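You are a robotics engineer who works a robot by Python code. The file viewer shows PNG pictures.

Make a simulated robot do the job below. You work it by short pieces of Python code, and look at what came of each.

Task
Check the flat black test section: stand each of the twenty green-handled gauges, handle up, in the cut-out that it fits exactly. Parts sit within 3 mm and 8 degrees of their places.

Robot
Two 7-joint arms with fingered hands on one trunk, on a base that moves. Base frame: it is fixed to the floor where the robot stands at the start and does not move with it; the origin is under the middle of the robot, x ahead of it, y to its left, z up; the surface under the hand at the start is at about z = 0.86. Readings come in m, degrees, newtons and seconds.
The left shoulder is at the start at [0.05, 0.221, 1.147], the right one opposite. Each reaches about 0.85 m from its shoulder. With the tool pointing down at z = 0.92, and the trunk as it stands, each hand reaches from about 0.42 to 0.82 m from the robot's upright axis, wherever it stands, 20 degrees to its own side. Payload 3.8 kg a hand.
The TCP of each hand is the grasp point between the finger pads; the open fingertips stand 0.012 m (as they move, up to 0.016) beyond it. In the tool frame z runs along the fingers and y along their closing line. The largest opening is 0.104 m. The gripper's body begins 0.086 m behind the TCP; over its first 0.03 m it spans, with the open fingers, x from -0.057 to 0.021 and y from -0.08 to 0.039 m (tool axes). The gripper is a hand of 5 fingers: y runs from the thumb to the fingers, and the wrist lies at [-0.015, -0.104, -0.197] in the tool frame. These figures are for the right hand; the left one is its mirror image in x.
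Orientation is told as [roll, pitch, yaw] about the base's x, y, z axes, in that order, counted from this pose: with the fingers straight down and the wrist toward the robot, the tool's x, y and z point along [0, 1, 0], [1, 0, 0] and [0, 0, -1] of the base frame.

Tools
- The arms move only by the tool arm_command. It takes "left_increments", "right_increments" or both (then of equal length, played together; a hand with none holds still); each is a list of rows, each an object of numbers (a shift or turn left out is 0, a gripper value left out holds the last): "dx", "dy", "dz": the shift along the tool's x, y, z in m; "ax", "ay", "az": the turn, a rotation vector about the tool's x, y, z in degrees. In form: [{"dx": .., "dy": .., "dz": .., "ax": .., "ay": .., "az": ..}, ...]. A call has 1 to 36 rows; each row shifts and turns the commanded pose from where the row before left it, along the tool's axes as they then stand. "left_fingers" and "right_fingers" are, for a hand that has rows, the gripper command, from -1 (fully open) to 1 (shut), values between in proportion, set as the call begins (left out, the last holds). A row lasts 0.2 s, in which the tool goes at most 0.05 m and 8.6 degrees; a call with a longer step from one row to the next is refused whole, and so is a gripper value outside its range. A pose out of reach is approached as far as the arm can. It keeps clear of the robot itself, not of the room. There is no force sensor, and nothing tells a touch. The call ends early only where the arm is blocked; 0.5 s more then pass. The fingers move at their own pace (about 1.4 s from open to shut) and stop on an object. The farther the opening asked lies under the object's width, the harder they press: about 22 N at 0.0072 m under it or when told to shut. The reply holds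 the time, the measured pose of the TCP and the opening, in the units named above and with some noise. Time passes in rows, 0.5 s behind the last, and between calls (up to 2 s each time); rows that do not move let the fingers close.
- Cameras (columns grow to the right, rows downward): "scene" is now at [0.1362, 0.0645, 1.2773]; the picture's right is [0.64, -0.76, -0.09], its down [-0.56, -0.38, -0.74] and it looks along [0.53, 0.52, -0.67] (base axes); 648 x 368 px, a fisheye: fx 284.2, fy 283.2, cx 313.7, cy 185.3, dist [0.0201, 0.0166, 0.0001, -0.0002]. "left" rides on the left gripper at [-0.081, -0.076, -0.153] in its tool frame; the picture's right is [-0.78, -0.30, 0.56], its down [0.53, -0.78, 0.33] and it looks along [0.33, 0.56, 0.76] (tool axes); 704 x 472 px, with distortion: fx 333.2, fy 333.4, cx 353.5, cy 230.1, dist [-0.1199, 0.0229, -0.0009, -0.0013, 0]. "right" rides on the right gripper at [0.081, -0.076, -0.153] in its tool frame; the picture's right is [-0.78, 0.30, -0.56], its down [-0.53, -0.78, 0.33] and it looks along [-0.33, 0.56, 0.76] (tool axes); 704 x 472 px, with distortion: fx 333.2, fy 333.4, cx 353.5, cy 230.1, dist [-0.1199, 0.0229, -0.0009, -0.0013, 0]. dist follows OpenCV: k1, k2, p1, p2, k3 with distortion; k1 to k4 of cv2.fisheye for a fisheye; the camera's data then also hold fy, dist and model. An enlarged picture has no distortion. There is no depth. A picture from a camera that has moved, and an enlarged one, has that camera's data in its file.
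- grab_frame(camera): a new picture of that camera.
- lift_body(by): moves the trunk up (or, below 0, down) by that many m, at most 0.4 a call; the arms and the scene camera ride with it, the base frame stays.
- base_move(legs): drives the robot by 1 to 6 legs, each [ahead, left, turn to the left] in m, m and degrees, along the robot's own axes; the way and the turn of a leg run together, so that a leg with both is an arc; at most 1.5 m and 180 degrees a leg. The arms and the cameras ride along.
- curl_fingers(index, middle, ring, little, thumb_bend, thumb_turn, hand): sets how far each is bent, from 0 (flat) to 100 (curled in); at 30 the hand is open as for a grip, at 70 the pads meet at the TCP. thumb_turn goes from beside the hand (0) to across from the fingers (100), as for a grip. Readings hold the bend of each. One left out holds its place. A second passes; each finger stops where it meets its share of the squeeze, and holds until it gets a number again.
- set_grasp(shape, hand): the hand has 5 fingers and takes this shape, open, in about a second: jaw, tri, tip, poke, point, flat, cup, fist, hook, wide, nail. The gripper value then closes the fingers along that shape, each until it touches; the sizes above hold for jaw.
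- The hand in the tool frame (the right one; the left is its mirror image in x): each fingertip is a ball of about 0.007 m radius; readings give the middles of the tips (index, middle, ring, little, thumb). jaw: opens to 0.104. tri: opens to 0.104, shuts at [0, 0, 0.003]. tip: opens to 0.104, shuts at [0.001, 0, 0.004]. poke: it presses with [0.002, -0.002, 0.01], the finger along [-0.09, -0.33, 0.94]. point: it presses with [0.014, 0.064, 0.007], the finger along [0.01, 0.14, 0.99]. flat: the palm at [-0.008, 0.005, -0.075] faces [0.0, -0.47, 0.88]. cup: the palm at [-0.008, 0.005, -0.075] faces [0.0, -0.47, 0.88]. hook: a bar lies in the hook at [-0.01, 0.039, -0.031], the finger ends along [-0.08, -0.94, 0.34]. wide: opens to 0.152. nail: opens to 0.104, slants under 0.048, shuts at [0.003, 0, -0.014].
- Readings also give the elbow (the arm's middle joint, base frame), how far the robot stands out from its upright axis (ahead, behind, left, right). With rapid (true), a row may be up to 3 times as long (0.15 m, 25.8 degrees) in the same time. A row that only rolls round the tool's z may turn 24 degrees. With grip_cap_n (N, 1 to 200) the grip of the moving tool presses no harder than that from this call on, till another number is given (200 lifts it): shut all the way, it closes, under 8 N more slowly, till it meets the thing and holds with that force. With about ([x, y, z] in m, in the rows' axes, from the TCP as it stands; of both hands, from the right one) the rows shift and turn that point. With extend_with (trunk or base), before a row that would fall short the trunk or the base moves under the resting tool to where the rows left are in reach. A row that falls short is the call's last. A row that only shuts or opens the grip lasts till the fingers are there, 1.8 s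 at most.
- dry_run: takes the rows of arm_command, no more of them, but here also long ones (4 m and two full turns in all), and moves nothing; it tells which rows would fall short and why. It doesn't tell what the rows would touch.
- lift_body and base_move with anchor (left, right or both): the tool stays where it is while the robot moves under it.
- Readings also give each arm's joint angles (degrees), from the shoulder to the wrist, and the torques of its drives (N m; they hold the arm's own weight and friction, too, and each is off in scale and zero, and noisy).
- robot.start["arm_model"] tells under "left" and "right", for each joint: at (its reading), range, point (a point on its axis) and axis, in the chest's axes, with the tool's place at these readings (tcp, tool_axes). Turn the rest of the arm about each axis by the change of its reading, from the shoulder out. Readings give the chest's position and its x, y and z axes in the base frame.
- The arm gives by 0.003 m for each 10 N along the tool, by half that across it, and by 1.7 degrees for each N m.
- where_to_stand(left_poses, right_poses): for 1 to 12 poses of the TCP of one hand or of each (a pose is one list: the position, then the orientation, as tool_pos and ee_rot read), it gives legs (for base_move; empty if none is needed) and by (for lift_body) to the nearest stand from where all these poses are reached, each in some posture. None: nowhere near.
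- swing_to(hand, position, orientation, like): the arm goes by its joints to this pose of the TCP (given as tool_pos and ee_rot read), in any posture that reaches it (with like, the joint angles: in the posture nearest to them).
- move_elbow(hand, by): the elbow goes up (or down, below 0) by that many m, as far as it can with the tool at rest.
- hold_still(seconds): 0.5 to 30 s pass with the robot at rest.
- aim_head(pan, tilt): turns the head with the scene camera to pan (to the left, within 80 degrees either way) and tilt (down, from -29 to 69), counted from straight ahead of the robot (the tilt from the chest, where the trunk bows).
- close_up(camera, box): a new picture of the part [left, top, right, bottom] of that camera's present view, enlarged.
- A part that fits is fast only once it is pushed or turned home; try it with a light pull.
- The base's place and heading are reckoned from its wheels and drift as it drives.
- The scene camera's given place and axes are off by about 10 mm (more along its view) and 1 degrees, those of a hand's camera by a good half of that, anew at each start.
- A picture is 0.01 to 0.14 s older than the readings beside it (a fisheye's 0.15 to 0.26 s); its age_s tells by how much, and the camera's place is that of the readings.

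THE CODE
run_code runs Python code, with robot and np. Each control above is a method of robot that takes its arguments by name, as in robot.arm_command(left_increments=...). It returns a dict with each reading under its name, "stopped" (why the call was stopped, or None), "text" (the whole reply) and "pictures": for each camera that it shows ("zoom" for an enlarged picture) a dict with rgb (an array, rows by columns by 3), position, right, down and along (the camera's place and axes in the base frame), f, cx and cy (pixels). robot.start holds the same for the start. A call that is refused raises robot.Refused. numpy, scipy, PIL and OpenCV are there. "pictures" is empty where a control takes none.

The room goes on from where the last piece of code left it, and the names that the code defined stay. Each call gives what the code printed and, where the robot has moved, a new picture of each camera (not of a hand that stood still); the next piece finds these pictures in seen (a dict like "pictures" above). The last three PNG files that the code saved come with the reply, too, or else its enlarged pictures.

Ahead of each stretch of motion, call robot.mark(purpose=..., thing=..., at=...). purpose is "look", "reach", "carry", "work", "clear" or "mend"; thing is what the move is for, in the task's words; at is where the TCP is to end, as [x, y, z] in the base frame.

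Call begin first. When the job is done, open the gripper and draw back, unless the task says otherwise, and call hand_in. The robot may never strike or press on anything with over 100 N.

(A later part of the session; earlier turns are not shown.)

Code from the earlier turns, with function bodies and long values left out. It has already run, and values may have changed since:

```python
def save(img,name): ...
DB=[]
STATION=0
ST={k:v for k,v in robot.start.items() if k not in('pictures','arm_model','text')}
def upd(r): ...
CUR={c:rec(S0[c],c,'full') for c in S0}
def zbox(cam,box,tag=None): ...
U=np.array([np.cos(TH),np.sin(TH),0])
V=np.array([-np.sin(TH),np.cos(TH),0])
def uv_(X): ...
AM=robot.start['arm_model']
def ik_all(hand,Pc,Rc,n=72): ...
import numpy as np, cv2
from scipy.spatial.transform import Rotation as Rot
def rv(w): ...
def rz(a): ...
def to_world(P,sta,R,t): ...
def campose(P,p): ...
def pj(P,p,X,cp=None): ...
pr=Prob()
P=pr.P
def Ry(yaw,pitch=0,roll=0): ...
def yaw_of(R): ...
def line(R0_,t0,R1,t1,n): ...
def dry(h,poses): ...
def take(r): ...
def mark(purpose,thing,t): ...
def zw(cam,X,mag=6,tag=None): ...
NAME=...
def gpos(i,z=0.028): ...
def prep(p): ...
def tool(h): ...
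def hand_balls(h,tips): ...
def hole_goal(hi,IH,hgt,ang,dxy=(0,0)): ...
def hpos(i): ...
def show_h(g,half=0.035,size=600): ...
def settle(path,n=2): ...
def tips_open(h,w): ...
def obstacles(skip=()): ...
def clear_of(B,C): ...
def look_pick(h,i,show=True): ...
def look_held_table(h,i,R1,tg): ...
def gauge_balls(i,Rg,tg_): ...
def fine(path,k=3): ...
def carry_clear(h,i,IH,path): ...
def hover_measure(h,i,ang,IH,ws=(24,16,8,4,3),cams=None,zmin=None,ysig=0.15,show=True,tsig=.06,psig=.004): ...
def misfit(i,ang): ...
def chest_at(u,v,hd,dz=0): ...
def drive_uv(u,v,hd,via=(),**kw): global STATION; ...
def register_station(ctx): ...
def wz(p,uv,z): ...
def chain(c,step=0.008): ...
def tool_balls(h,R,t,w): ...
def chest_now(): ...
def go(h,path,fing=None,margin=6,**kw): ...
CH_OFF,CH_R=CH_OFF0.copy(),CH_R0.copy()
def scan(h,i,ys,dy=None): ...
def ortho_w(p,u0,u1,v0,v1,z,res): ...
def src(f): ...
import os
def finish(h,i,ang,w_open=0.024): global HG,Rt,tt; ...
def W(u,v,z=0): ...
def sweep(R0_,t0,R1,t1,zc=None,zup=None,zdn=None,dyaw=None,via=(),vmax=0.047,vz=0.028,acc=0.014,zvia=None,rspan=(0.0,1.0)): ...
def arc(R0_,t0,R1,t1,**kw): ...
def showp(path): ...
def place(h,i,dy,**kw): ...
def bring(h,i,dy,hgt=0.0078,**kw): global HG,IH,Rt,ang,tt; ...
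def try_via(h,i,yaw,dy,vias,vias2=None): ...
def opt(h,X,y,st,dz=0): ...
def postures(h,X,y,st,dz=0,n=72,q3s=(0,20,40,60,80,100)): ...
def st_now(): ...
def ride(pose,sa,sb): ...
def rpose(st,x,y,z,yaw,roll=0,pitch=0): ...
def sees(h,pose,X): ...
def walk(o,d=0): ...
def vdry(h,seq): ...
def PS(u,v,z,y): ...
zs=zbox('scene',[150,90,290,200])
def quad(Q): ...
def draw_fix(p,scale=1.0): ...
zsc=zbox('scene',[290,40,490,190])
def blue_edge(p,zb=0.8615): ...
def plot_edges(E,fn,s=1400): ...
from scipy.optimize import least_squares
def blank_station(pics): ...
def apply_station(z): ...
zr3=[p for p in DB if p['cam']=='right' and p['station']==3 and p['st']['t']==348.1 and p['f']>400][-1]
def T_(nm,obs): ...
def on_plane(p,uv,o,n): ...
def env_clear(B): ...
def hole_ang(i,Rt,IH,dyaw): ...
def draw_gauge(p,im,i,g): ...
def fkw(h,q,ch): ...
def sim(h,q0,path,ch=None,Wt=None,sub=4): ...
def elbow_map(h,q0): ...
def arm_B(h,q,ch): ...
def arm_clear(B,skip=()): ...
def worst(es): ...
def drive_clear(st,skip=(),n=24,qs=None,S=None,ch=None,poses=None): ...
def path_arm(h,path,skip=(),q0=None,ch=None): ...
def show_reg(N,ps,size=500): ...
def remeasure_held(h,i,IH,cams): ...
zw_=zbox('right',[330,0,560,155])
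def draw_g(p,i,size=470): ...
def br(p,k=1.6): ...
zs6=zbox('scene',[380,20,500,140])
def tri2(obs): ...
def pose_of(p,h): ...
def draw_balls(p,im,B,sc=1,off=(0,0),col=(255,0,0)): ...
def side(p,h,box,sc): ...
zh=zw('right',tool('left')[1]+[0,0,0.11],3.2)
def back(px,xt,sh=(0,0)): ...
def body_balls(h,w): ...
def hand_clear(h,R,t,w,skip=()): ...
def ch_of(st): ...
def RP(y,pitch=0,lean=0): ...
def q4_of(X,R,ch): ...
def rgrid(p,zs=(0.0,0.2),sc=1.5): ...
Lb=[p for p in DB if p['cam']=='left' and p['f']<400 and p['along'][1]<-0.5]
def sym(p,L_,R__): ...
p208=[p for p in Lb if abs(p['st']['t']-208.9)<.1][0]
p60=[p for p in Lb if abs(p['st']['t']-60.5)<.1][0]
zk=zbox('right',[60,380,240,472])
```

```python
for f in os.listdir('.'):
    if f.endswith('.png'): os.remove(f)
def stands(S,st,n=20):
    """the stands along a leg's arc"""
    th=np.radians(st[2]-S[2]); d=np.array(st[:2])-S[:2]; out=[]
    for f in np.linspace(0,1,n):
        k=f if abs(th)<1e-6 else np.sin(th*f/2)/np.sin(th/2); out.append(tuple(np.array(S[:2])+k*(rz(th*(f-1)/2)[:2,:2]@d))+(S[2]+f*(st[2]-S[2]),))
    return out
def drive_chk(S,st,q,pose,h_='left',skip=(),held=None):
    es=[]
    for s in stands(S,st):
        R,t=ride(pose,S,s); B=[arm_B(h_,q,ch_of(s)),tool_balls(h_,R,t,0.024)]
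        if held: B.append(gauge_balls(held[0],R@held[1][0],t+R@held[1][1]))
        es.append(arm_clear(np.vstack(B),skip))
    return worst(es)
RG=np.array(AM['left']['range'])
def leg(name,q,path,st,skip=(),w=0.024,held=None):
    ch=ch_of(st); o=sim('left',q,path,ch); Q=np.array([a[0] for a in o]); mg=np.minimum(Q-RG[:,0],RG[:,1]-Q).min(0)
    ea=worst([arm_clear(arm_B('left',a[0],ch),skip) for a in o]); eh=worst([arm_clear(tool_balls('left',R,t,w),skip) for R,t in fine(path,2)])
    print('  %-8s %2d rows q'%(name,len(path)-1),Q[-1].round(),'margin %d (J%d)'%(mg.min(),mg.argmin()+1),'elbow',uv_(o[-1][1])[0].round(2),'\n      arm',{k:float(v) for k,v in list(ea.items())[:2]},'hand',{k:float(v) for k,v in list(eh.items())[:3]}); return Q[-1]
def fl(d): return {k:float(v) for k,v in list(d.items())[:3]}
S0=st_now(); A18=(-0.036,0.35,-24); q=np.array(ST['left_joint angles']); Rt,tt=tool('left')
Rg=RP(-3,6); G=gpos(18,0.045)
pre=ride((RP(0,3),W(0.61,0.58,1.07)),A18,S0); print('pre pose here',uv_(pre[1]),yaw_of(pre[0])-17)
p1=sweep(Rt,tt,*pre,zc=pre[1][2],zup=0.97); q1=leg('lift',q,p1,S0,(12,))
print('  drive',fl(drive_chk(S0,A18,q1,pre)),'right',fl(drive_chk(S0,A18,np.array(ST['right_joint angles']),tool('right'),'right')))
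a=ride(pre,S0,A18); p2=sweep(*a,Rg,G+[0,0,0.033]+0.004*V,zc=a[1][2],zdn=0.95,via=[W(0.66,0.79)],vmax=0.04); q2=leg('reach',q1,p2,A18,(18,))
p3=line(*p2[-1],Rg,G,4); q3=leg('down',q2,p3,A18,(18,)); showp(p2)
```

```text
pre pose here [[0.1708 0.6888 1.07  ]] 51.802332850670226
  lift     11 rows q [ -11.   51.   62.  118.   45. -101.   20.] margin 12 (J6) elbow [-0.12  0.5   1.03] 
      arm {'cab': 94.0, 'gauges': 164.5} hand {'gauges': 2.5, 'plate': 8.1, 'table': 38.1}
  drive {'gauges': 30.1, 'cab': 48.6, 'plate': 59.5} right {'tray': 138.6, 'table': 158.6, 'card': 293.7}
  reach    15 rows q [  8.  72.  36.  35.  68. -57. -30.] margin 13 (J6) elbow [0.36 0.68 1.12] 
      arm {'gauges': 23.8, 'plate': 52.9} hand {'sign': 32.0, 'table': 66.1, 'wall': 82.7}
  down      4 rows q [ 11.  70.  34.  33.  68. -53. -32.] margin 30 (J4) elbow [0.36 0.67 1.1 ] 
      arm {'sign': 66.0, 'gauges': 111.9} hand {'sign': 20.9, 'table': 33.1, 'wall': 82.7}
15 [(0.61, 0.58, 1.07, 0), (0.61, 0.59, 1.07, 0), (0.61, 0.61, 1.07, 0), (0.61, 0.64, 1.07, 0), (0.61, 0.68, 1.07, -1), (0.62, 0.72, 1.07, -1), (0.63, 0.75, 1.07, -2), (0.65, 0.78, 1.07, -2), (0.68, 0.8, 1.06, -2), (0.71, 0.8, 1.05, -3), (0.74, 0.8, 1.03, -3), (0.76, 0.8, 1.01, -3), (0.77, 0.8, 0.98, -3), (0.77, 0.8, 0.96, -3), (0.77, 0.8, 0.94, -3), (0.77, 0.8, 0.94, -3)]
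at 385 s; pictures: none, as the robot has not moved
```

```python
pre=ride((RP(0,3),W(0.64,0.64,1.10)),A18,S0); print('pre pose here',uv_(pre[1]),yaw_of(pre[0])-17)
p1=sweep(Rt,tt,*pre,zc=pre[1][2],zup=0.97); q1=leg('lift',q,p1,S0,(12,))
print('  drive',fl(drive_chk(S0,A18,q1,pre)))
a=ride(pre,S0,A18); p2=sweep(*a,Rg,G+[0,0,0.033]+0.004*V,zc=a[1][2],zdn=0.95,via=[W(0.68,0.79)],vmax=0.04); q2=leg('reach',q1,p2,A18,(18,))
p3=line(*p2[-1],Rg,G,4); q3=leg('down',q2,p3,A18,(18,))
g=P['g18']; IH18=(Rg.T@rz(g[3]),Rg.T@(gpos(18,0)-G))
for B,dyy in[((-0.045,-0.15,28),75),((-0.045,-0.15,28),-15),((-0.045,-0.08,45),-15),((-0.045,-0.08,45),75),((-0.2,-0.05,25),-15),((-0.15,-0.05,40),-15),((-0.2,0.05,40),-15)]:
    an=hole_ang(18,Rg,IH18,dyy); Rh,th=hole_goal(19,IH18,0.135,an); c=ride((Rh,th),B,A18); print(B,dyy,'carry pose',uv_(c[1])[0].round(2),round(yaw_of(c[0])-17),'rel',round(hand_clear('left',*hole_goal(19,IH18,-0.024,an),0.022,(18,))[0]*1000,1))
    p4=sweep(Rg,G,*c,zc=c[1][2],zup=0.96,via=[W(0.65,0.79)],rspan=(0.3,1),dyaw=yaw_of(c[0])-yaw_of(Rg)); q4=leg('back',q3,p4,A18,(18,))
    print('  drive',fl(drive_chk(A18,B,q4,c,skip=(18,),held=(18,IH18))))
    q5=leg('place',q4,line(Rh,th,*hole_goal(19,IH18,-0.024,an),6),B,(18,))
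    rp=ride(tool('right'),S0,B); print('      right cam',sees('right',rp,hpos(19)),'hands apart',round(clear_of(tool_balls('left',Rh,th,0.01),np.array([[*rp[1][:2],0.08,1.05,1.3,0]]))[0],2))
```

```text
pre pose here [[0.1422 0.7495 1.1   ]] 51.802332850670226
  lift     13 rows q [  -8.   57.   66.  104.   47. -101.   10.] margin 10 (J6) elbow [-0.11  0.52  1.05] 
      arm {'cab': 91.0, 'gauges': 164.5} hand {'gauges': 2.5, 'plate': 8.1, 'table': 38.1}
  drive {'gauges': 54.2, 'cab': 56.9, 'sign': 59.7}
  reach    14 rows q [  8.  72.  36.  35.  68. -56. -30.] margin 14 (J6) elbow [0.36 0.68 1.12] 
      arm {'gauges': 54.9, 'plate': 82.9} hand {'sign': 32.0, 'table': 66.1, 'wall': 82.7}
  down      4 rows q [ 11.  70.  33.  33.  68. -53. -32.] margin 30 (J4) elbow [0.36 0.67 1.1 ] 
      arm {'sign': 66.0, 'gauges': 112.0} hand {'sign': 20.9, 'table': 33.1, 'wall': 82.7}
(-0.045, -0.15, 28) 75 carry pose [0.61 0.49 1.07] 20 rel -2.2
  back     18 rows q [  -6.   63.   39.  124.   35. -109.   58.] margin 6 (J6) elbow [0.33 0.69 1.07] 
      arm {'gauges': 15.1, 'plate': 42.3} hand {'sign': 20.9, 'table': 33.1, 'wall': 82.7}
  drive {'gauges': 73.6, 'sign': 77.5, 'plate': 103.0}
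  place     6 rows q [-19.  49.  30. 122.  18. -89.  63.] margin 6 (J6) elbow [-0.13  0.29  1.02] 
      arm {'plate': 174.0, 'table': 185.7} hand {'gauges': -2.9, 'plate': 7.0, 'table': 37.0}
      right cam (163, 183, 0.78) hands apart 0.35
(-0.045, -0.15, 28) -15 carry pose [0.61 0.49 1.07] -70 rel -1.4
  back     20 rows q [ -4.  61.  52.  96.  90. -96. -38.] margin 12 (J6) elbow [0.32 0.69 1.07] 
      arm {'gauges': 27.6, 'plate': 55.7} hand {'sign': 20.9, 'table': 33.1, 'wall': 82.7}
  drive {'gauges': 68.0, 'sign': 82.4, 'plate': 97.4}
  place     6 rows q [-11.  46.  45.  95.  82. -84. -52.] margin 18 (J6) elbow [-0.11  0.29  1.  ] 
      arm {'gauges': 172.7, 'plate': 184.1} hand {'gauges': -2.0, 'plate': 7.0, 'table': 37.0}
      right cam (163, 183, 0.78) hands apart 0.48
(-0.045, -0.08, 45) -15 carry pose [0.56 0.27 1.07] -87 rel -1.4
  back     25 rows q [ 36.  68.  -7. 103.  95. -80. -26.] margin 10 (J6) elbow [0.39 0.63 1.11] 
      arm {'gauges': -7.3, 'plate': 22.0} hand {'sign': 20.9, 'table': 33.1, 'wall': 82.7}
  drive {'gauges': 105.5, 'cab': 116.8, 'plate': 135.0}
  place     6 rows q [ 13.  64.  -5. 102.  89. -63. -37.] margin 35 (J6) elbow [-0.18  0.39  1.06] 
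      arm {'gauges': 172.9, 'plate': 185.7} hand {'gauges': -2.0, 'plate': 7.0, 'table': 37.0}
      right cam (245, 205, 0.61) hands apart 0.27
(-0.045, -0.08, 45) 75 carry pose [0.56 0.27 1.07] 3 rel -2.2
  back     23 rows q [  54.   58.  -30.  122.   35. -114.   72.] margin 0 (J6) elbow [0.41 0.57 1.1 ] 
      arm {'gauges': -10.1, 'plate': 19.2} hand {'sign': 20.9, 'table': 33.1, 'wall': 82.7}
  drive {'gauges': 99.2, 'plate': 128.9, 'cab': 152.7}
  place     6 rows q [ 34.  61. -37. 121.  23. -95.  84.] margin 0 (J6) elbow [-0.14  0.4   1.06] 
      arm {'plate': 176.9, 'gauges': 194.7} hand {'gauges': -2.9, 'plate': 7.0, 'table': 37.0}
      right cam (245, 205, 0.61) hands apart 0.14
(-0.2, -0.05, 25) -15 carry pose [0.63 0.35 1.07] -67 rel -1.4
  back     22 rows q [ 16.  78.  10.  99.  94. -71. -19.] margin 14 (J6) elbow [0.37 0.67 1.14] 
      arm {'gauges': 8.6, 'plate': 36.8} hand {'sign': 20.9, 'table': 33.1, 'wall': 82.7}
  drive {'gauges': 105.5, 'sign': 108.0, 'cab': 120.9}
  place     6 rows q [  1.  64.  11.  97.  83. -60. -28.] margin 43 (J6) elbow [-0.2   0.44  1.06] 
      arm {'cab': 166.0, 'gauges': 172.6} hand {'gauges': -2.0, 'plate': 7.0, 'table': 37.0}
      right cam (227, 178, 0.69) hands apart 0.36
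(-0.15, -0.05, 40) -15 carry pose [0.58 0.22 1.07] -82 rel -1.4
  back     25 rows q [ 51.  58. -19.  97.  84. -81. -20.] margin 10 (J6) elbow [0.41 0.58 1.09] 
      arm {'gauges': -9.6, 'plate': 19.7} hand {'sign': 20.9, 'table': 33.1, 'wall': 82.7}
  drive {'gauges': 96.3, 'cab': 111.0, 'plate': 125.6}
  place     6 rows q [ 31.  57. -19.  95.  80. -62. -29.] margin 33 (J6) elbow [-0.19  0.43  1.05] 
      arm {'cab': 167.8, 'gauges': 172.8} hand {'gauges': -2.0, 'plate': 7.0, 'table': 37.0}
      right cam (277, 197, 0.6) hands apart 0.25
(-0.2, 0.05, 40) -15 carry pose [0.51 0.13 1.07] -82 rel -1.4
  back     26 rows q [ 57.  47. -27. 103.  72. -82.  -5.] margin 3 (J4) elbow [0.42 0.52 1.08] 
      arm {'gauges': -23.5, 'plate': 5.1} hand {'sign': 20.9, 'table': 33.1, 'wall': 82.7}
  drive {'cab': 69.0, 'gauges': 79.5, 'plate': 109.2}
  place     6 rows q [ 38.  48. -30. 102.  65. -63. -12.] margin 32 (J6) elbow [-0.2   0.52  1.03] 
      arm {'cab': 82.9, 'gauges': 172.8} hand {'gauges': -2.0, 'plate': 7.0, 'table': 37.0}
      right cam (314, 230, 0.52) hands apart 0.14
at 385 s; pictures: none, as the robot has not moved
```

```python
def IH_of(i,R,dz=0.045): g=P['g%d'%i]; return (R.T@rz(g[3]),R.T@(gpos(i,0)-gpos(i,dz)))
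for y,p_ in((-3,6),(-8,6),(-12,8),(-16,8),(-20,10),(3,6)):
    R=RP(y,p_); I_=IH_of(18,R); row=[]
    for dyy in(-15,75):
        an=hole_ang(18,R,I_,dyy); row.append((round(y+dyy),[round(hand_clear('left',*hole_goal(19,I_,-0.024,an),w,(18,))[0]*1000,1) for w in(0.012,0.018,0.024)]))
    print(y,p_,'q4',q4_of(G,R,ch_of(A18)),'sign',env_clear(tool_balls('left',R,G,0.024))['sign'],[(a,list(map(float,b))) for a,b in row])
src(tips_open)
```

```text
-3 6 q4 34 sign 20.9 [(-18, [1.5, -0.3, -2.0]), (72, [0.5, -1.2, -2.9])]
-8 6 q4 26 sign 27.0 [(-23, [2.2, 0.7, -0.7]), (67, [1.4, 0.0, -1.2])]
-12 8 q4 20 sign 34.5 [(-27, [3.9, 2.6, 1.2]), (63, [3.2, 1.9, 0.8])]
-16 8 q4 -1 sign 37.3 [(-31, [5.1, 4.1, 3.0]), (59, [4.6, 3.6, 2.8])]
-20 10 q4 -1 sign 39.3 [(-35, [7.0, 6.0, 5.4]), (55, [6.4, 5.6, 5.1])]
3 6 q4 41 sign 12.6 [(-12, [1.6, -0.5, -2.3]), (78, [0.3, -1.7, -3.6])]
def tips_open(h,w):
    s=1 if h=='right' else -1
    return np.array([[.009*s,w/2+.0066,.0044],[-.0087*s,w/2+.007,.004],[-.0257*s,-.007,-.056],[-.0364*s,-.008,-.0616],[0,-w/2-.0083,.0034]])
at 385 s; pictures: none, as the robot has not moved
```

```python
for y,p_,dz in((-6,7,0.048),(-8,8,0.048),(-8,7,0.048),(-6,6,0.048)):
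    R=RP(y,p_); I_=IH_of(18,R,dz); an=hole_ang(18,R,I_,-15)
    print(y,p_,'q4',q4_of(gpos(18,dz),R,ch_of(A18)),'sign',env_clear(tool_balls('left',R,gpos(18,dz),0.024))['sign'],[round(float(hand_clear('left',*hole_goal(19,I_,-0.024,an),w,(18,))[0])*1000,1) for w in(0.004,0.016,0.02,0.024)])
Rg=RP(-7,7); G=gpos(18,0.048); IH18=IH_of(18,Rg,0.048)
a=ride(pre,S0,A18); p2=sweep(*a,Rg,G+[0,0,0.031]+0.004*V,zc=a[1][2],zdn=0.95,via=[W(0.68,0.79)],vmax=0.04); q2=leg('reach',q1,p2,A18,(18,))
p3=line(*p2[-1],Rg,G,4); q3=leg('down',q2,p3,A18,(18,))
for B,hg,zup,via in[((-0.045,-0.15,28),0.16,1.0,(0.66,0.78)),((-0.12,-0.1,25),0.16,1.0,(0.66,0.78)),((-0.12,-0.1,25),0.16,1.06,(0.70,0.76)),((-0.2,-0.05,20),0.16,1.06,(0.70,0.76)),((-0.2,0.0,10),0.16,1.06,(0.70,0.76)),((-0.16,-0.05,15),0.16,1.06,(0.70,0.76))]:
    an=hole_ang(18,Rg,IH18,-15); Rh,th=hole_goal(19,IH18,hg,an); c=ride((Rh,th),B,A18); print(B,'carry pose',uv_(c[1])[0].round(2),round(yaw_of(c[0])-17))
    p4=sweep(Rg,G,*c,zc=c[1][2],zup=zup,via=[W(*via)],rspan=(0.2,1),dyaw=yaw_of(c[0])-yaw_of(Rg)); q4=leg('back',q3,p4,A18,(18,))
    print('  gauge',min(env_clear(gauge_balls(18,R@IH18[0],t+R@IH18[1]))['sign'] for R,t in fine(p4)),'drive',fl(drive_chk(A18,B,q4,c,skip=(18,),held=(18,IH18))))
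    q5=leg('place',q4,line(Rh,th,*hole_goal(19,IH18,-0.024,an),6),B,(18,),w=0.004)
    rp=ride(tool('right'),S0,B); print('      right cam',sees('right',rp,hpos(19)))
```

```text
-6 7 q4 32 sign 27.5 [5.8, 2.1, 0.8, -0.2]
-8 8 q4 31 sign 31.5 [6.4, 2.7, 1.6, 0.7]
-8 7 q4 29 sign 29.9 [6.0, 2.4, 1.3, 0.3]
-6 6 q4 30 sign 25.5 [5.4, 1.8, 0.5, -0.6]
  reach    14 rows q [ 12.  73.  34.  31.  72. -57. -38.] margin 14 (J6) elbow [0.36 0.68 1.12] 
      arm {'gauges': 54.7, 'plate': 82.7} hand {'sign': 34.8, 'table': 66.7, 'wall': 82.9}
  down      4 rows q [ 14.  71.  32.  29.  72. -54. -40.] margin 26 (J4) elbow [0.36 0.67 1.11] 
      arm {'sign': 73.5, 'gauges': 118.5} hand {'sign': 28.7, 'table': 35.7, 'wall': 82.9}
(-0.045, -0.15, 28) carry pose [0.61 0.49 1.1 ] -74
  back     20 rows q [   2.   64.   49.   93.   93. -100.  -40.] margin 7 (J6) elbow [0.34 0.68 1.08] 
      arm {'gauges': 46.7, 'sign': 73.5} hand {'sign': 28.7, 'table': 35.7, 'wall': 82.9}
  gauge 29.4 drive {'gauges': 80.3, 'sign': 95.0, 'plate': 109.7}
  place     6 rows q [ -7.  45.  45.  93.  82. -88. -56.] margin 14 (J6) elbow [-0.1   0.29  1.  ] 
      arm {'gauges': 173.4, 'plate': 183.0} hand {'gauges': 5.9, 'plate': 10.9, 'table': 40.9}
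      right cam (163, 183, 0.78)
(-0.12, -0.1, 25) carry pose [0.61 0.44 1.1 ] -71
  back     21 rows q [  5.  66.  40.  97.  91. -93. -31.] margin 8 (J6) elbow [0.35 0.68 1.08] 
      arm {'gauges': 33.7, 'plate': 63.0} hand {'sign': 28.7, 'table': 35.7, 'wall': 82.9}
  gauge 28.5 drive {'gauges': 87.3, 'sign': 94.3, 'plate': 116.7}
  place     6 rows q [ -6.  47.  36.  98.  80. -80. -46.] margin 22 (J6) elbow [-0.14  0.35  1.  ] 
      arm {'gauges': 173.4, 'plate': 185.3} hand {'gauges': 5.9, 'plate': 10.9, 'table': 40.9}
      right cam (185, 183, 0.74)
(-0.12, -0.1, 25) carry pose [0.61 0.44 1.1 ] -71
  back     21 rows q [ 14.  61.  37.  97.  86. -98. -31.] margin 9 (J6) elbow [0.35 0.65 1.07] 
      arm {'gauges': 40.5, 'plate': 66.6} hand {'sign': 28.7, 'table': 35.7, 'wall': 82.9}
  gauge 1.2 drive {'gauges': 67.8, 'sign': 94.3, 'plate': 97.2}
  place     6 rows q [ -0.  42.  38.  98.  75. -86. -47.] margin 16 (J6) elbow [-0.13  0.33  0.98] 
      arm {'gauges': 173.4, 'plate': 182.7} hand {'gauges': 5.9, 'plate': 10.9, 'table': 40.9}
      right cam (185, 183, 0.74)
(-0.2, -0.05, 20) carry pose [0.63 0.4  1.1 ] -66
  back     21 rows q [ 18.  62.  28.  98.  83. -92. -23.] margin 10 (J6) elbow [0.36 0.65 1.07] 
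      arm {'gauges': 35.0, 'plate': 61.5} hand {'sign': 28.7, 'table': 35.7, 'wall': 82.9}
  gauge 0.6 drive {'gauges': 76.5, 'sign': 92.0, 'plate': 106.1}
  place     6 rows q [  1.  44.  31.  98.  72. -79. -38.] margin 22 (J6) elbow [-0.16  0.39  0.99] 
      arm {'cab': 170.5, 'gauges': 173.3} hand {'gauges': 5.9, 'plate': 10.9, 'table': 40.9}
      right cam (202, 178, 0.73)
(-0.2, 0.0, 10) carry pose [0.58 0.48 1.1 ] -56
  back     19 rows q [   7.   51.   52.  112.   76. -104.  -19.] margin 7 (J6) elbow [0.32 0.65 1.02] 
      arm {'gauges': 26.6, 'plate': 53.7} hand {'sign': 28.7, 'table': 35.7, 'wall': 82.9}
  gauge 3.7 drive {'gauges': 26.4, 'plate': 55.9, 'table': 85.9}
  place     6 rows q [ -7.  29.  50. 112.  64. -88. -38.] margin 10 (J6) elbow [-0.14  0.38  0.95] 
      arm {'cab': 148.2, 'gauges': 172.1} hand {'gauges': 5.9, 'plate': 10.9, 'table': 40.9}
      right cam (162, 195, 0.75)
(-0.16, -0.05, 15) carry pose [0.59 0.49 1.1 ] -61
  back     19 rows q [   7.   53.   52.  106.   79. -105.  -25.] margin 7 (J6) elbow [0.33 0.66 1.03] 
      arm {'gauges': 35.9, 'plate': 62.1} hand {'sign': 28.7, 'table': 35.7, 'wall': 82.9}
  gauge 1.8 drive {'gauges': 35.6, 'plate': 65.0, 'table': 95.0}
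  place     6 rows q [ -6.  32.  50. 107.  68. -90. -44.] margin 10 (J6) elbow [-0.12  0.35  0.95] 
      arm {'gauges': 172.0, 'plate': 177.6} hand {'gauges': 5.9, 'plate': 10.9, 'table': 40.9}
      right cam (160, 191, 0.76)
at 385 s; pictures: none, as the robot has not moved
```

```python
B19=(-0.12,-0.1,25)
mark('clear',NAME[12],pre[1]); go('left',p1); print(uv_(to_world(P,STATION,np.eye(3),np.array(ST['left_elbow']))[1]))
c_=drive_chk(st_now(),A18,np.array(ST['left_joint angles']),tool('left')); print(c_); assert min(c_.values())>30
mark('reach',NAME[18],ride(tool('left'),st_now(),A18)[1])
r=drive_uv(*A18); print(st_now(),uv_(tool('left')[1]),ST['stands out'])
```

```text
left 13 rows t=388.0 stop=None err [ 0.9  0.  -1.3] w 0.0236 q [  -8.   57.   66.  104.   47. -101.   10.]
[[-0.1055  0.5177  1.0493]]
{'gauges': np.float64(55.7), 'sign': 58.3, 'cab': 58.3, 'plate': 85.0}
legs [[-0.0729, 0.3146, -51.8]] -> [-0.0308  0.3691] -23.2 None t 391.1
(-0.03083487759089461, 0.3690787684159435, -23.160095515148317) [[0.6407 0.6698 1.0988]] [0.561, 0.381, 0.723, 0.488]
at 391 s; pictures: scene, right, left
```

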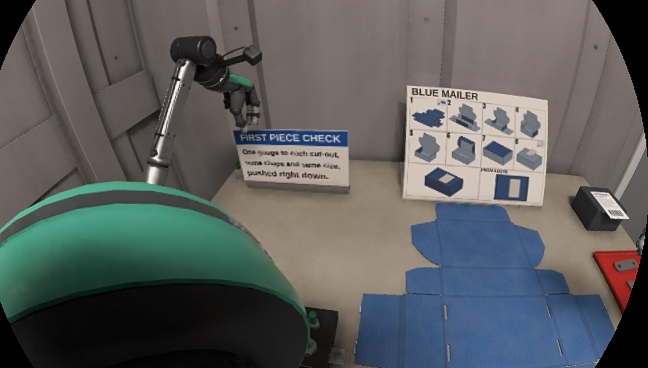

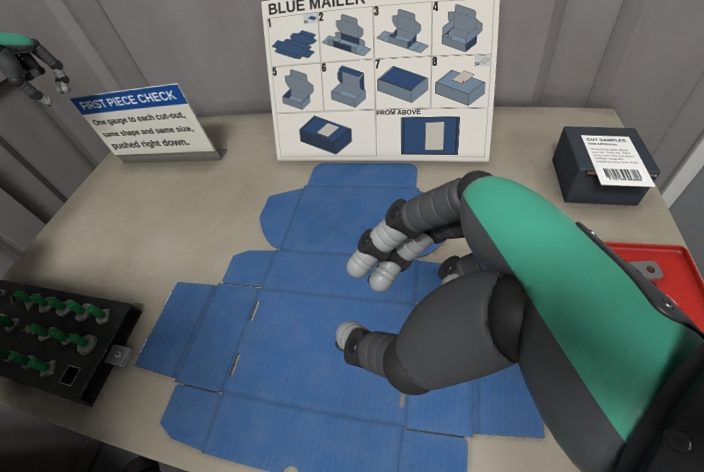

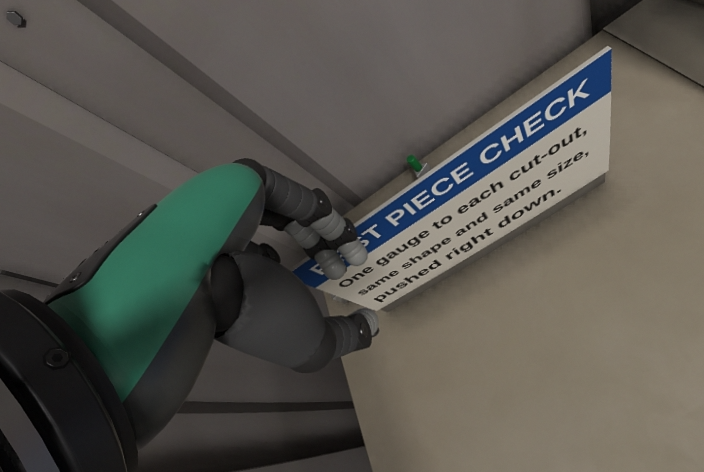

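```python
for c in('scene','left','right'): prep(CUR[c])
z=blank_station([CUR[c] for c in('scene','right')]); apply_station(z); s='sta%d'%STATION; pr.prior[s][1][:]=[.004,.004,.005]
ctx=[p for p in [zw('right',hpos(k),5,('h',k)) for k in(19,6)] if p is not None]
register_station(ctx); print(st_now()); blank_station([CUR[c] for c in('scene','right')])
z19e=zw('left',gpos(19,0.04),6,('g',19)); zwall=zbox('left',[250,60,480,214]); zs7=zbox('scene',[200,100,360,220])
save(draw_fix(CUR['left'],1.5),'z1.png'); save(np.hstack([draw_fix(zwall),draw_g(prep(z19e),19,474)]),'z2.png'); save(draw_fix(zs7),'z3.png')
```

```text
blank fit [-0.4 -4.9] mm -0.75 deg; n 603 of 1116 rms 1.12 mm
station 7 [-0.0007 -0.001  -0.019 ] rms 0.06 {'scene': 0, 'left': 0, 'right': 57} [array([-0.1,  0.1,  0. , -0. ,  0.1,  0.1])]
(-0.032276592944601216, 0.3654753245897376, -23.94060310860872)
blank fit [-0.1 -1. ] mm 0.03 deg; n 604 of 1104 rms 1.12 mm
at 391 s; pictures: z1.png, z2.png, z3.png
```

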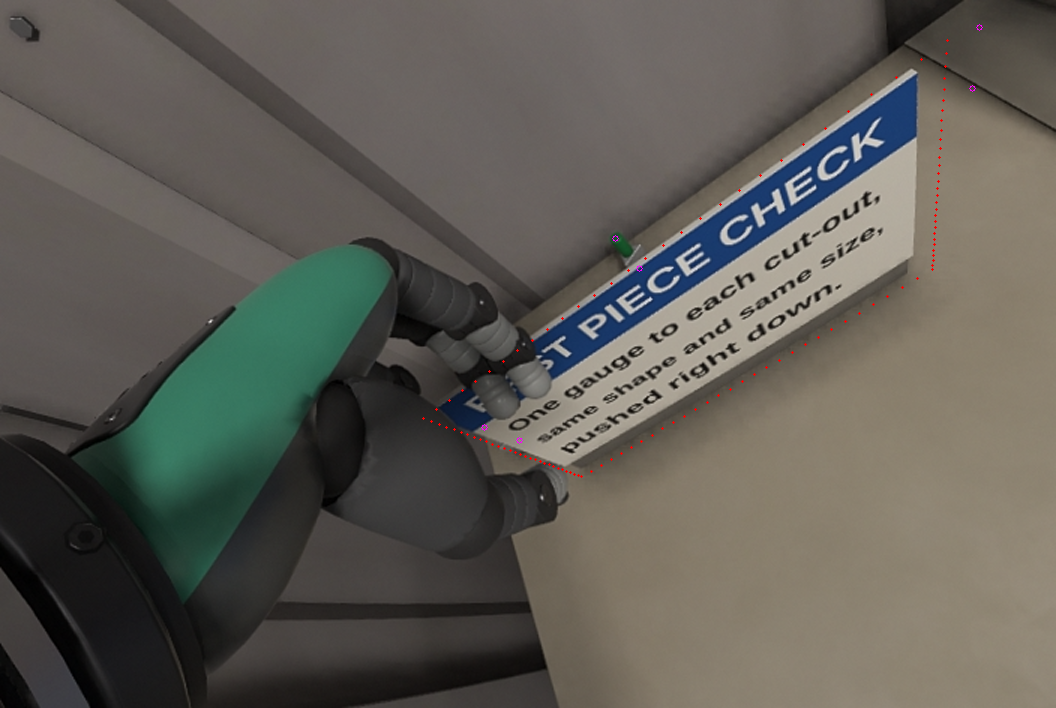

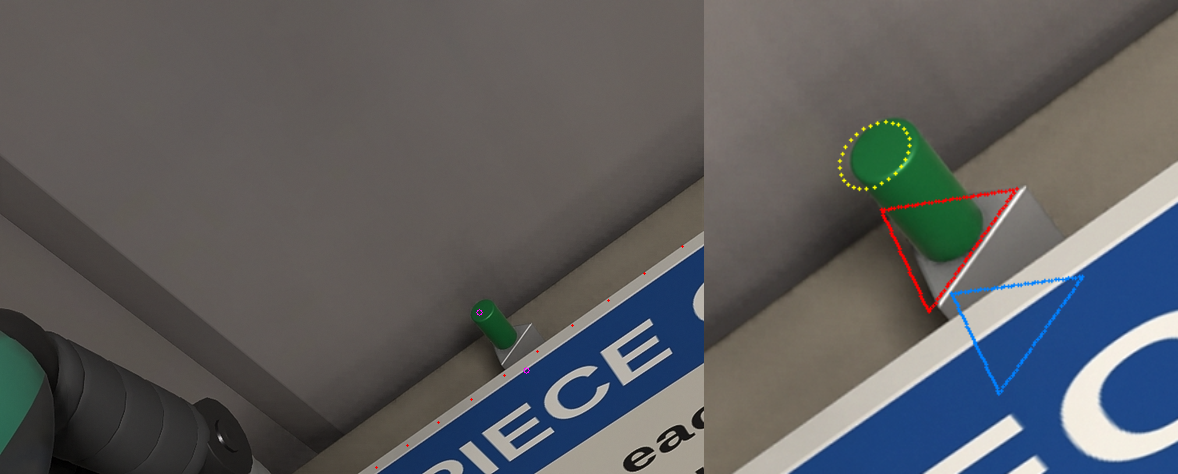

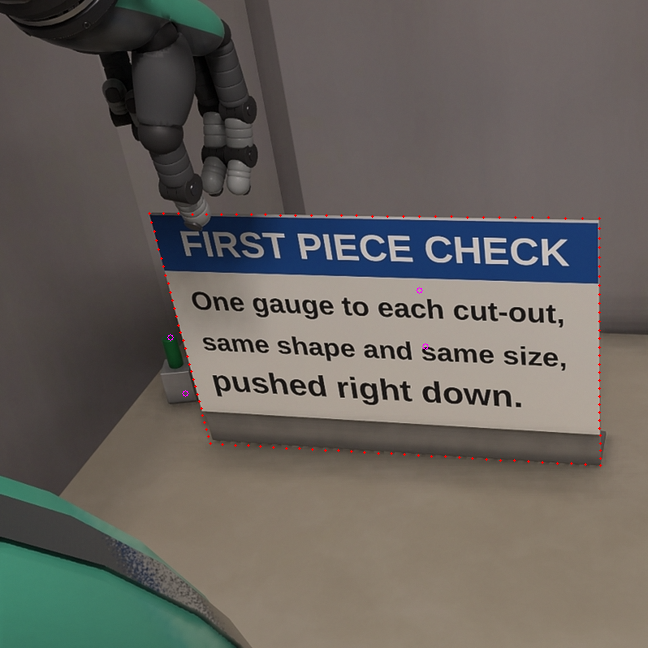

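```python
for f in os.listdir('.'):
    if f.endswith('.png'): os.remove(f)
prep(zwall); print('panel edge',tri2([(zw_,(261,60)),(zw_,(260,180)),(zr3,(1300-704,95)),(zs,(240,105)),(zs6,(1140-648,255)),(zwall,(170,292)),(prep(zs7),(283,100))]))
print('table edge',[uv_(wz(zwall,q,0.86))[0] for q in((345,436),(600,253),(700,182))])
h='left'; i=18; Rt,tt=tool(h); S=st_now()
Rg=RP(-8,7); G=gpos(18,0.048)
p2=settle(sweep(Rt,tt,Rg,G+[0,0,0.031]+0.003*V,zc=tt[2],zdn=0.95,via=[W(0.68,0.79)],vmax=0.04),1); q2=leg('reach',ST['left_joint angles'],p2,S,(18,))
q3=leg('down',q2,line(*p2[-1],Rg,G,4),S,(18,))
mark('reach',NAME[18],G); go(h,p2)
Rt,tt,o=look_pick(h,i,True)
```

```text
panel edge (array([0.9118, 0.7217]), [0.8, 0.6, 1.0, -3.4, 1.8, 2.3, -2.9])
table edge [array([0.9036, 0.7167, 0.86  ]), array([0.9064, 0.5561, 0.86  ]), array([0.907 , 0.5015, 0.86  ])]
  reach    15 rows q [  5.  69.  44.  41.  66. -60. -33.] margin 14 (J6) elbow [0.35 0.7  1.1 ] 
      arm {'gauges': 55.5, 'plate': 83.5} hand {'sign': 34.7, 'table': 66.7, 'wall': 82.9}
  down      4 rows q [  6.  66.  42.  39.  66. -57. -35.] margin 37 (J4) elbow [0.35 0.69 1.09] 
      arm {'sign': 74.6, 'gauges': 96.3} hand {'sign': 29.9, 'table': 35.7, 'wall': 82.9}
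  left 15 rows t=394.1 stop=None err [1.1 1.2 0.5] w 0.0236 q [  5.  69.  43.  40.  66. -60. -33.]
  handle in tool frame [-3.9 -3.9 38.5] view [-0.3  0.1 -0.3  0.3  1.  -1.3] rms 0.71 164 / 166
at 394 s; pictures: scene, left, a.png
```

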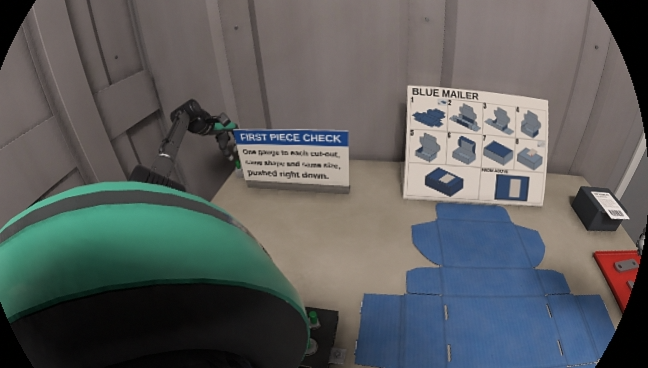

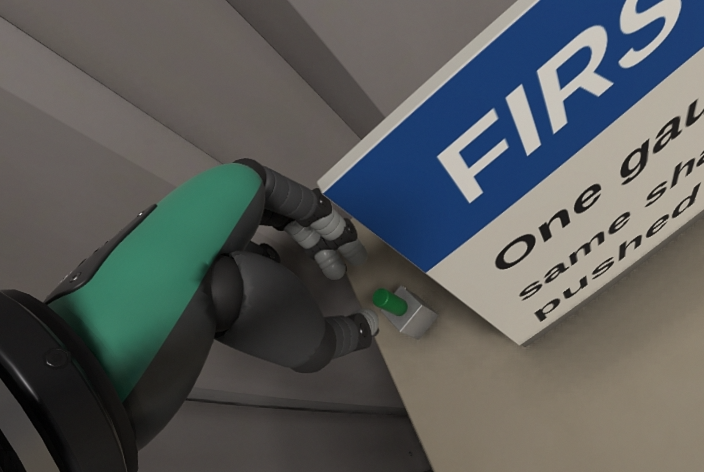

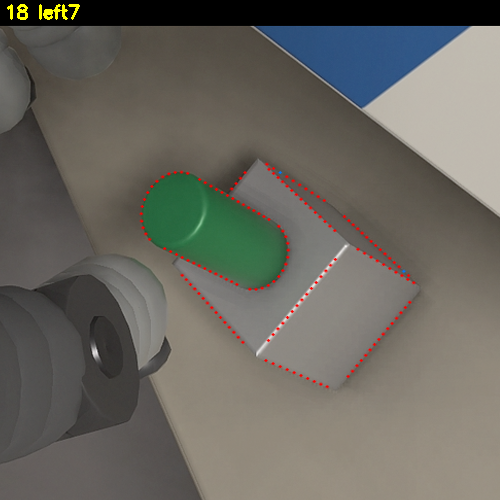

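```python
def graspR(h,i,R1,Rt,tt,dz=0.048,off=(0,0,0),cap=5):
    tg=gpos(i,dz-0.004)-0.004*R1[:,2]+np.array(off)
    go(h,line(Rt,tt,R1,tg,4))
    r=upd(robot.arm_command(**{h+'_increments':[{'dx':0}],h+'_fingers':1},grip_cap_n=cap)); take(r)
    print('  shut t',r['t'],r[h+'_width'],r[h+'_fingertips'][:2],r[h+'_fingertips'][4],r[h+'_bend'])
    return R1,tg
R1,tg=graspR(h,i,Rg,Rt,tt)
Rt,tt,IH,o2=look_held_table(h,i,R1,tg); save(show_h(o2,0.04,500),'a.png')
```

```text
left 4 rows t=395.3 stop=None err [ 0.2 -1.5 -0.1] w 0.0236 q [  7.  66.  42.  39.  66. -57. -35.]
  shut t 396.8 0.0044 [[-0.0101, 0.007, 0.0036], [0.008, 0.0099, 0.0039]] [0.0, -0.0116, 0.0037] [70.0, 68.0, 98.0, 99.0, 68.0, 100.0]
  moved by grip [1.  1.1 0.2] [1.2 0.  0.1] handle in tool [1.  0.9 6.9] rms 0.69 107 / 116
at 397 s; pictures: scene, left, a.png
```

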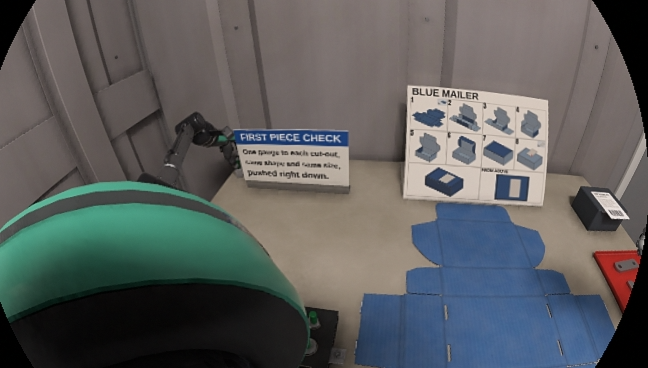

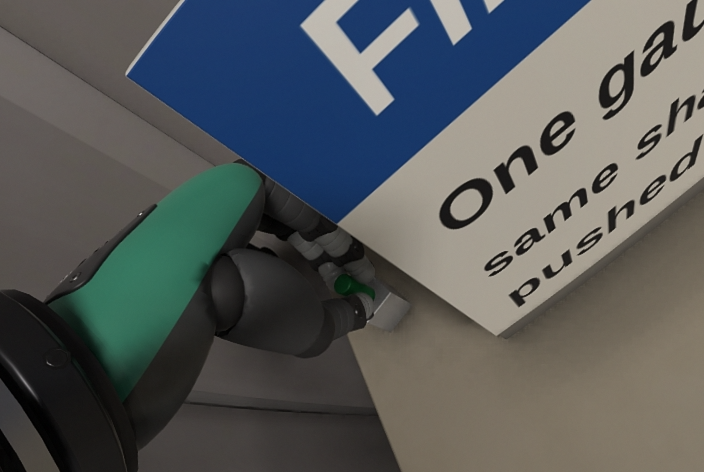

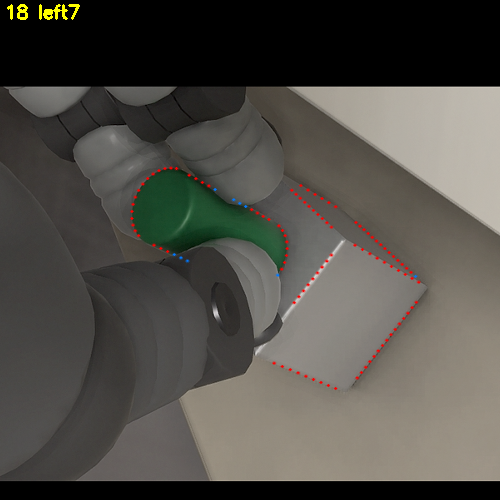

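```python
for f in os.listdir('.'):
    if f.endswith('.png'): os.remove(f)
S=st_now(); B19=(-0.11,-0.11,26)
ang=hole_ang(18,Rt,IH,-15); Rh,th=hole_goal(19,IH,0.16,ang); c=ride((Rh,th),B19,S); print('carry pose',uv_(c[1])[0].round(2),round(yaw_of(c[0])-17))
p4=sweep(Rt,tt,*c,zc=c[1][2],zup=1.0,via=[W(0.66,0.785)],rspan=(0.2,1),dyaw=yaw_of(c[0])-yaw_of(Rt),vmax=0.042); q4=leg('back',ST['left_joint angles'],p4,S,(18,),w=0.005)
ea,_=path_arm('left',p4,(18,)); gs=min(env_clear(gauge_balls(18,R@IH[0],t+R@IH[1]))['sign'] for R,t in fine(p4)); dc=drive_chk(S,B19,q4,c,skip=(18,),held=(18,IH)); print(fl(ea),gs,fl(dc),fl(drive_chk(S,B19,np.array(ST['right_joint angles']),tool('right'),'right')))
q5=leg('place',q4,line(Rh,th,*hole_goal(19,IH,-0.024,ang),6),B19,(18,),w=0.004); print(dry('left',p4)['text'][:60])
print([tuple(np.round(s,2)) for s in stands(S,B19,7)])
```

```text
carry pose [0.62 0.46 1.1 ] -74
  back     21 rows q [  6.  67.  38.  95.  94. -93. -35.] margin 8 (J6) elbow [0.35 0.69 1.09] 
      arm {'gauges': 38.4, 'plate': 65.6} hand {'sign': 30.3, 'table': 36.9, 'wall': 88.0}
{'gauges': 38.4, 'plate': 65.6, 'sign': 74.7} 31.6 {'sign': 87.1, 'gauges': 94.0, 'plate': 123.4} {'tray': 140.0, 'table': 159.3, 'box': 295.7}
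  place     6 rows q [ -5.  49.  36.  95.  83. -81. -50.] margin 21 (J6) elbow [-0.14  0.34  1.01] 
      arm {'gauges': 173.7, 'plate': 185.7} hand {'gauges': 7.8, 'plate': 10.6, 'table': 40.6}
every row is in reach
left fingertips at the last pose, as n
[(np.float64(-0.03), np.float64(0.37), np.float64(-23.93)), (np.float64(-0.07), np.float64(0.29), np.float64(-15.61)), (np.float64(-0.1), np.float64(0.22), np.float64(-7.29)), (np.float64(-0.12), np.float64(0.14), np.float64(1.04)), (np.float64(-0.13), np.float64(0.05), np.float64(9.36)), (np.float64(-0.13), np.float64(-0.03), np.float64(17.68)), (np.float64(-0.11), np.float64(-0.11), np.float64(26.0))]
at 397 s; pictures: scene
```

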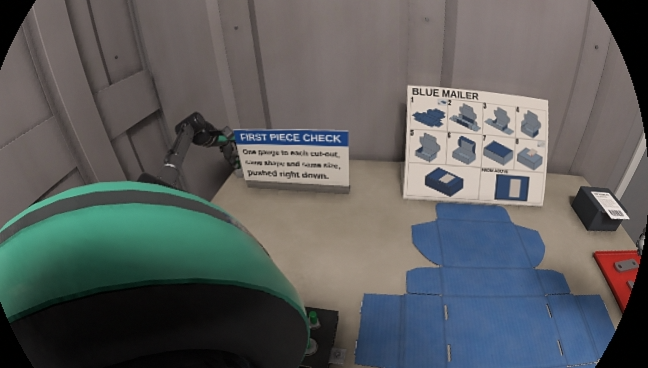

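```python
mark('carry',NAME[18],hole_goal(19,IH,-0.024,ang)[1]); go('left',p4)
c_=drive_chk(st_now(),B19,np.array(ST['left_joint angles']),tool('left'),skip=(18,),held=(18,IH)); print(fl(c_),ST['left_width']); assert min(c_.values())>30
r=drive_uv(*B19); print(st_now(),uv_(tool('left')[1]))
for c in('scene','left','right'): prep(CUR[c])
z=blank_station([CUR[c] for c in('scene','right')]); apply_station(z); s='sta%d'%STATION; pr.prior[s][1][:]=[.005,.005,.008]
ctx=[p for p in [zw('scene',hpos(k),6,('h',k)) for k in(19,10)]+[zw('left',hpos(k),3,('h',k)) for k in(19,6)]+[zw('right',hpos(k),6,('h',k)) for k in(19,10)] if p is not None]
register_station(ctx); save(show_reg(None,[ctx[0],ctx[2],ctx[-2]]),'z1.png')
```

```text
left 21 rows t=401.4 stop=None err [-0.2 -0.1 -0.6] w 0.0029 q [ -6.  71.  44.  95. 100. -88. -35.]
{'sign': 87.3, 'gauges': 114.8, 'cab': 133.0} 0.0029
legs [[0.0565, -0.4938, 49.93]] -> [-0.1166 -0.1171] 25.2 None t 404.5
(-0.11663912482201574, -0.11705430638529117, 25.23565116085985) [[0.2359 0.4357 1.0954]]
blank fit [4.4 1.7] mm 0.6 deg; n 555 of 1064 rms 1.41 mm
station 8 [-0.0062 -0.0004 -0.0077] rms 0.18 {'scene': 280, 'left': 361, 'right': 318} [array([ 1.3,  1.8,  1.1,  0.8, -0.1, -0.5]), array([ 0.1, -0.4,  0.1, -0.1, -0.3, -0.2]), array([-0.8, -1.6, -0.7, -1. , -0.3,  0.4])]
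at 405 s; pictures: scene, right, left, z1.png
```

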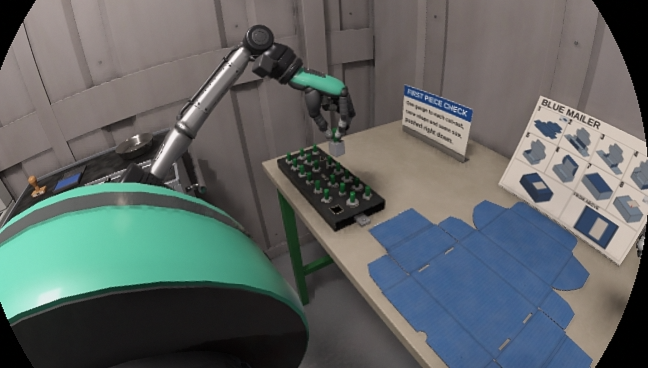

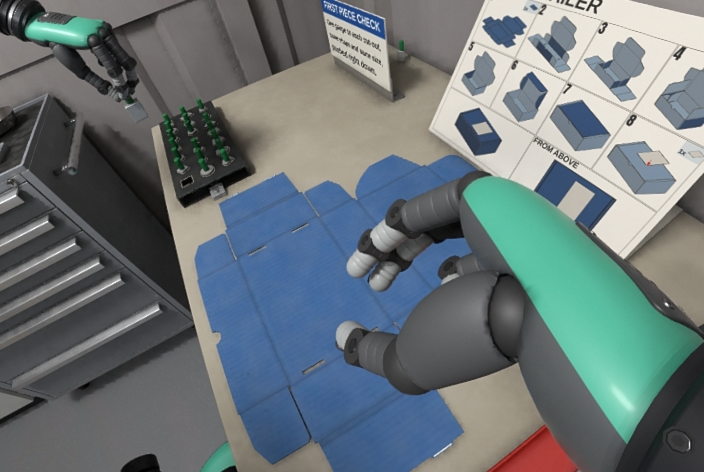

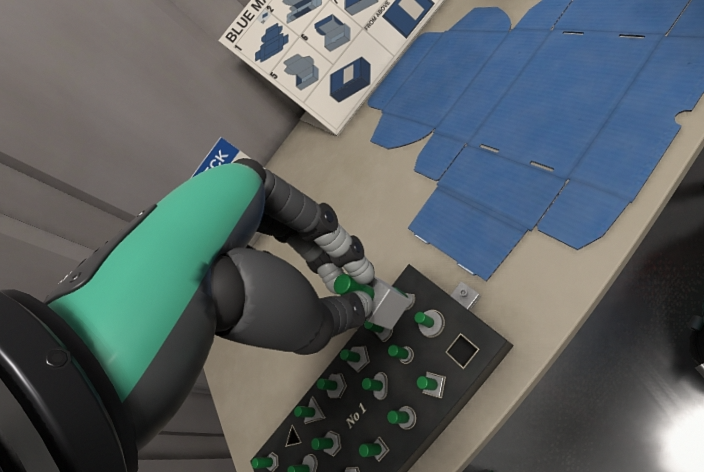

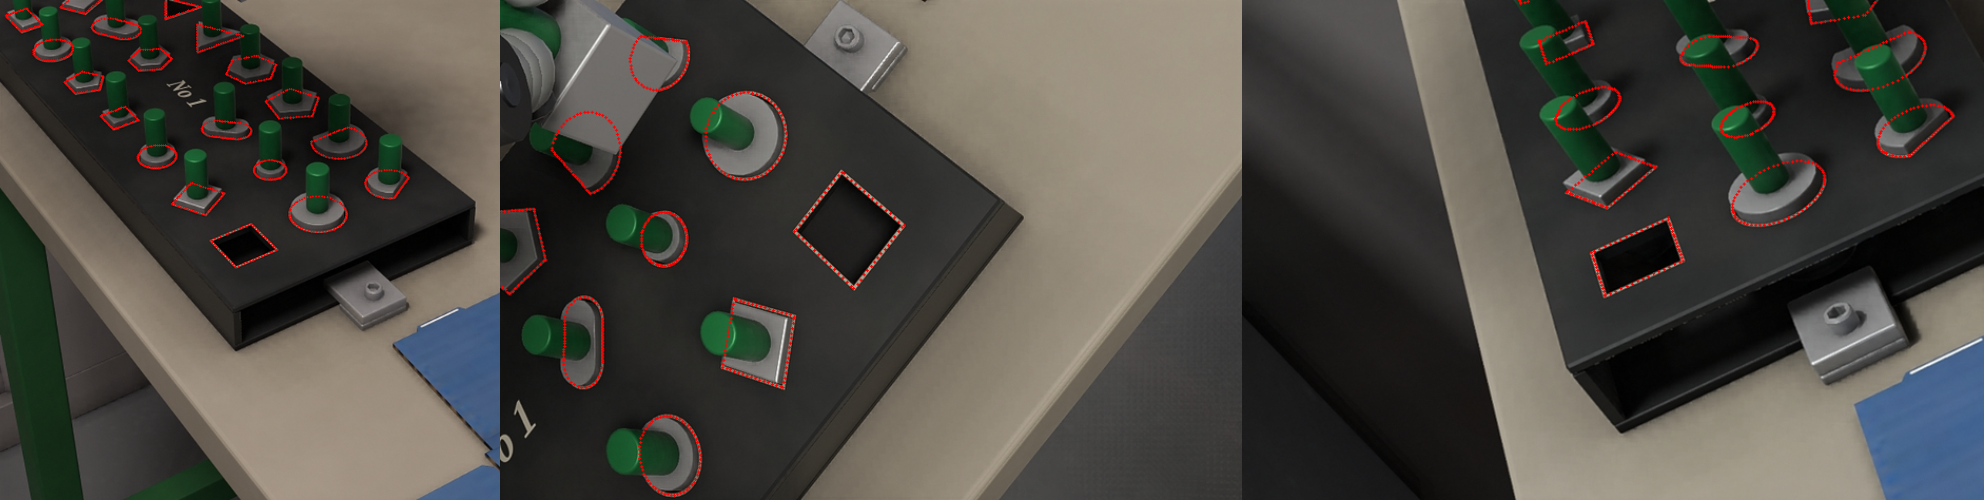

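```python
os.remove('z1.png')
h='left'; i=18
Rt,tt,IH2,O=remeasure_held(h,i,IH,('left','scene','right')); assert pr.rms<1.2; IH=IH2
R1,t1=hole_goal(19,IH,0.007,ang); path=settle(sweep(Rt,tt,R1,t1,zc=tt[2],zdn=t1[2]+0.06),2)
cc=carry_clear(h,i,IH,path); pa=path_arm(h,path,(18,))[0]; print(cc,fl(pa)); assert cc[0]>0.005 and min(pa.values())>30
go(h,path); Rt,tt,IH,HG=hover_measure(h,i,ang,IH); print('  misfit %.2f'%misfit(i,ang))
```

```text
in-hand change [0.5 2.1 0.6] [-0.7  1.  -4.3] rms 1.10 [(50, 91), (108, 143), (113, 125)]
(np.float64(0.02120603362034098), 17) {'gauges': 198.8, 'plate': 215.3, 'cab': 217.5}
  left 10 rows t=406.6 stop=None err [ 0.6 -1.9 -0.3] w 0.0046 q [-10.  61.  34.  92.  96. -78. -52.]
  reg 0.22 [0, 152, 223] pred [ 0.67 -2.    6.74  0.18 -0.07 -0.13]
  MEAS [-0.41 -0.56  7.72 -1.17 -0.8   0.55] sd [0.06 0.14 0.08] [0.3 0.3 0.2] rms 0.74 [(125, 127), (108, 129)]
  misfit 0.79
at 407 s; pictures: scene, left, a.png
```

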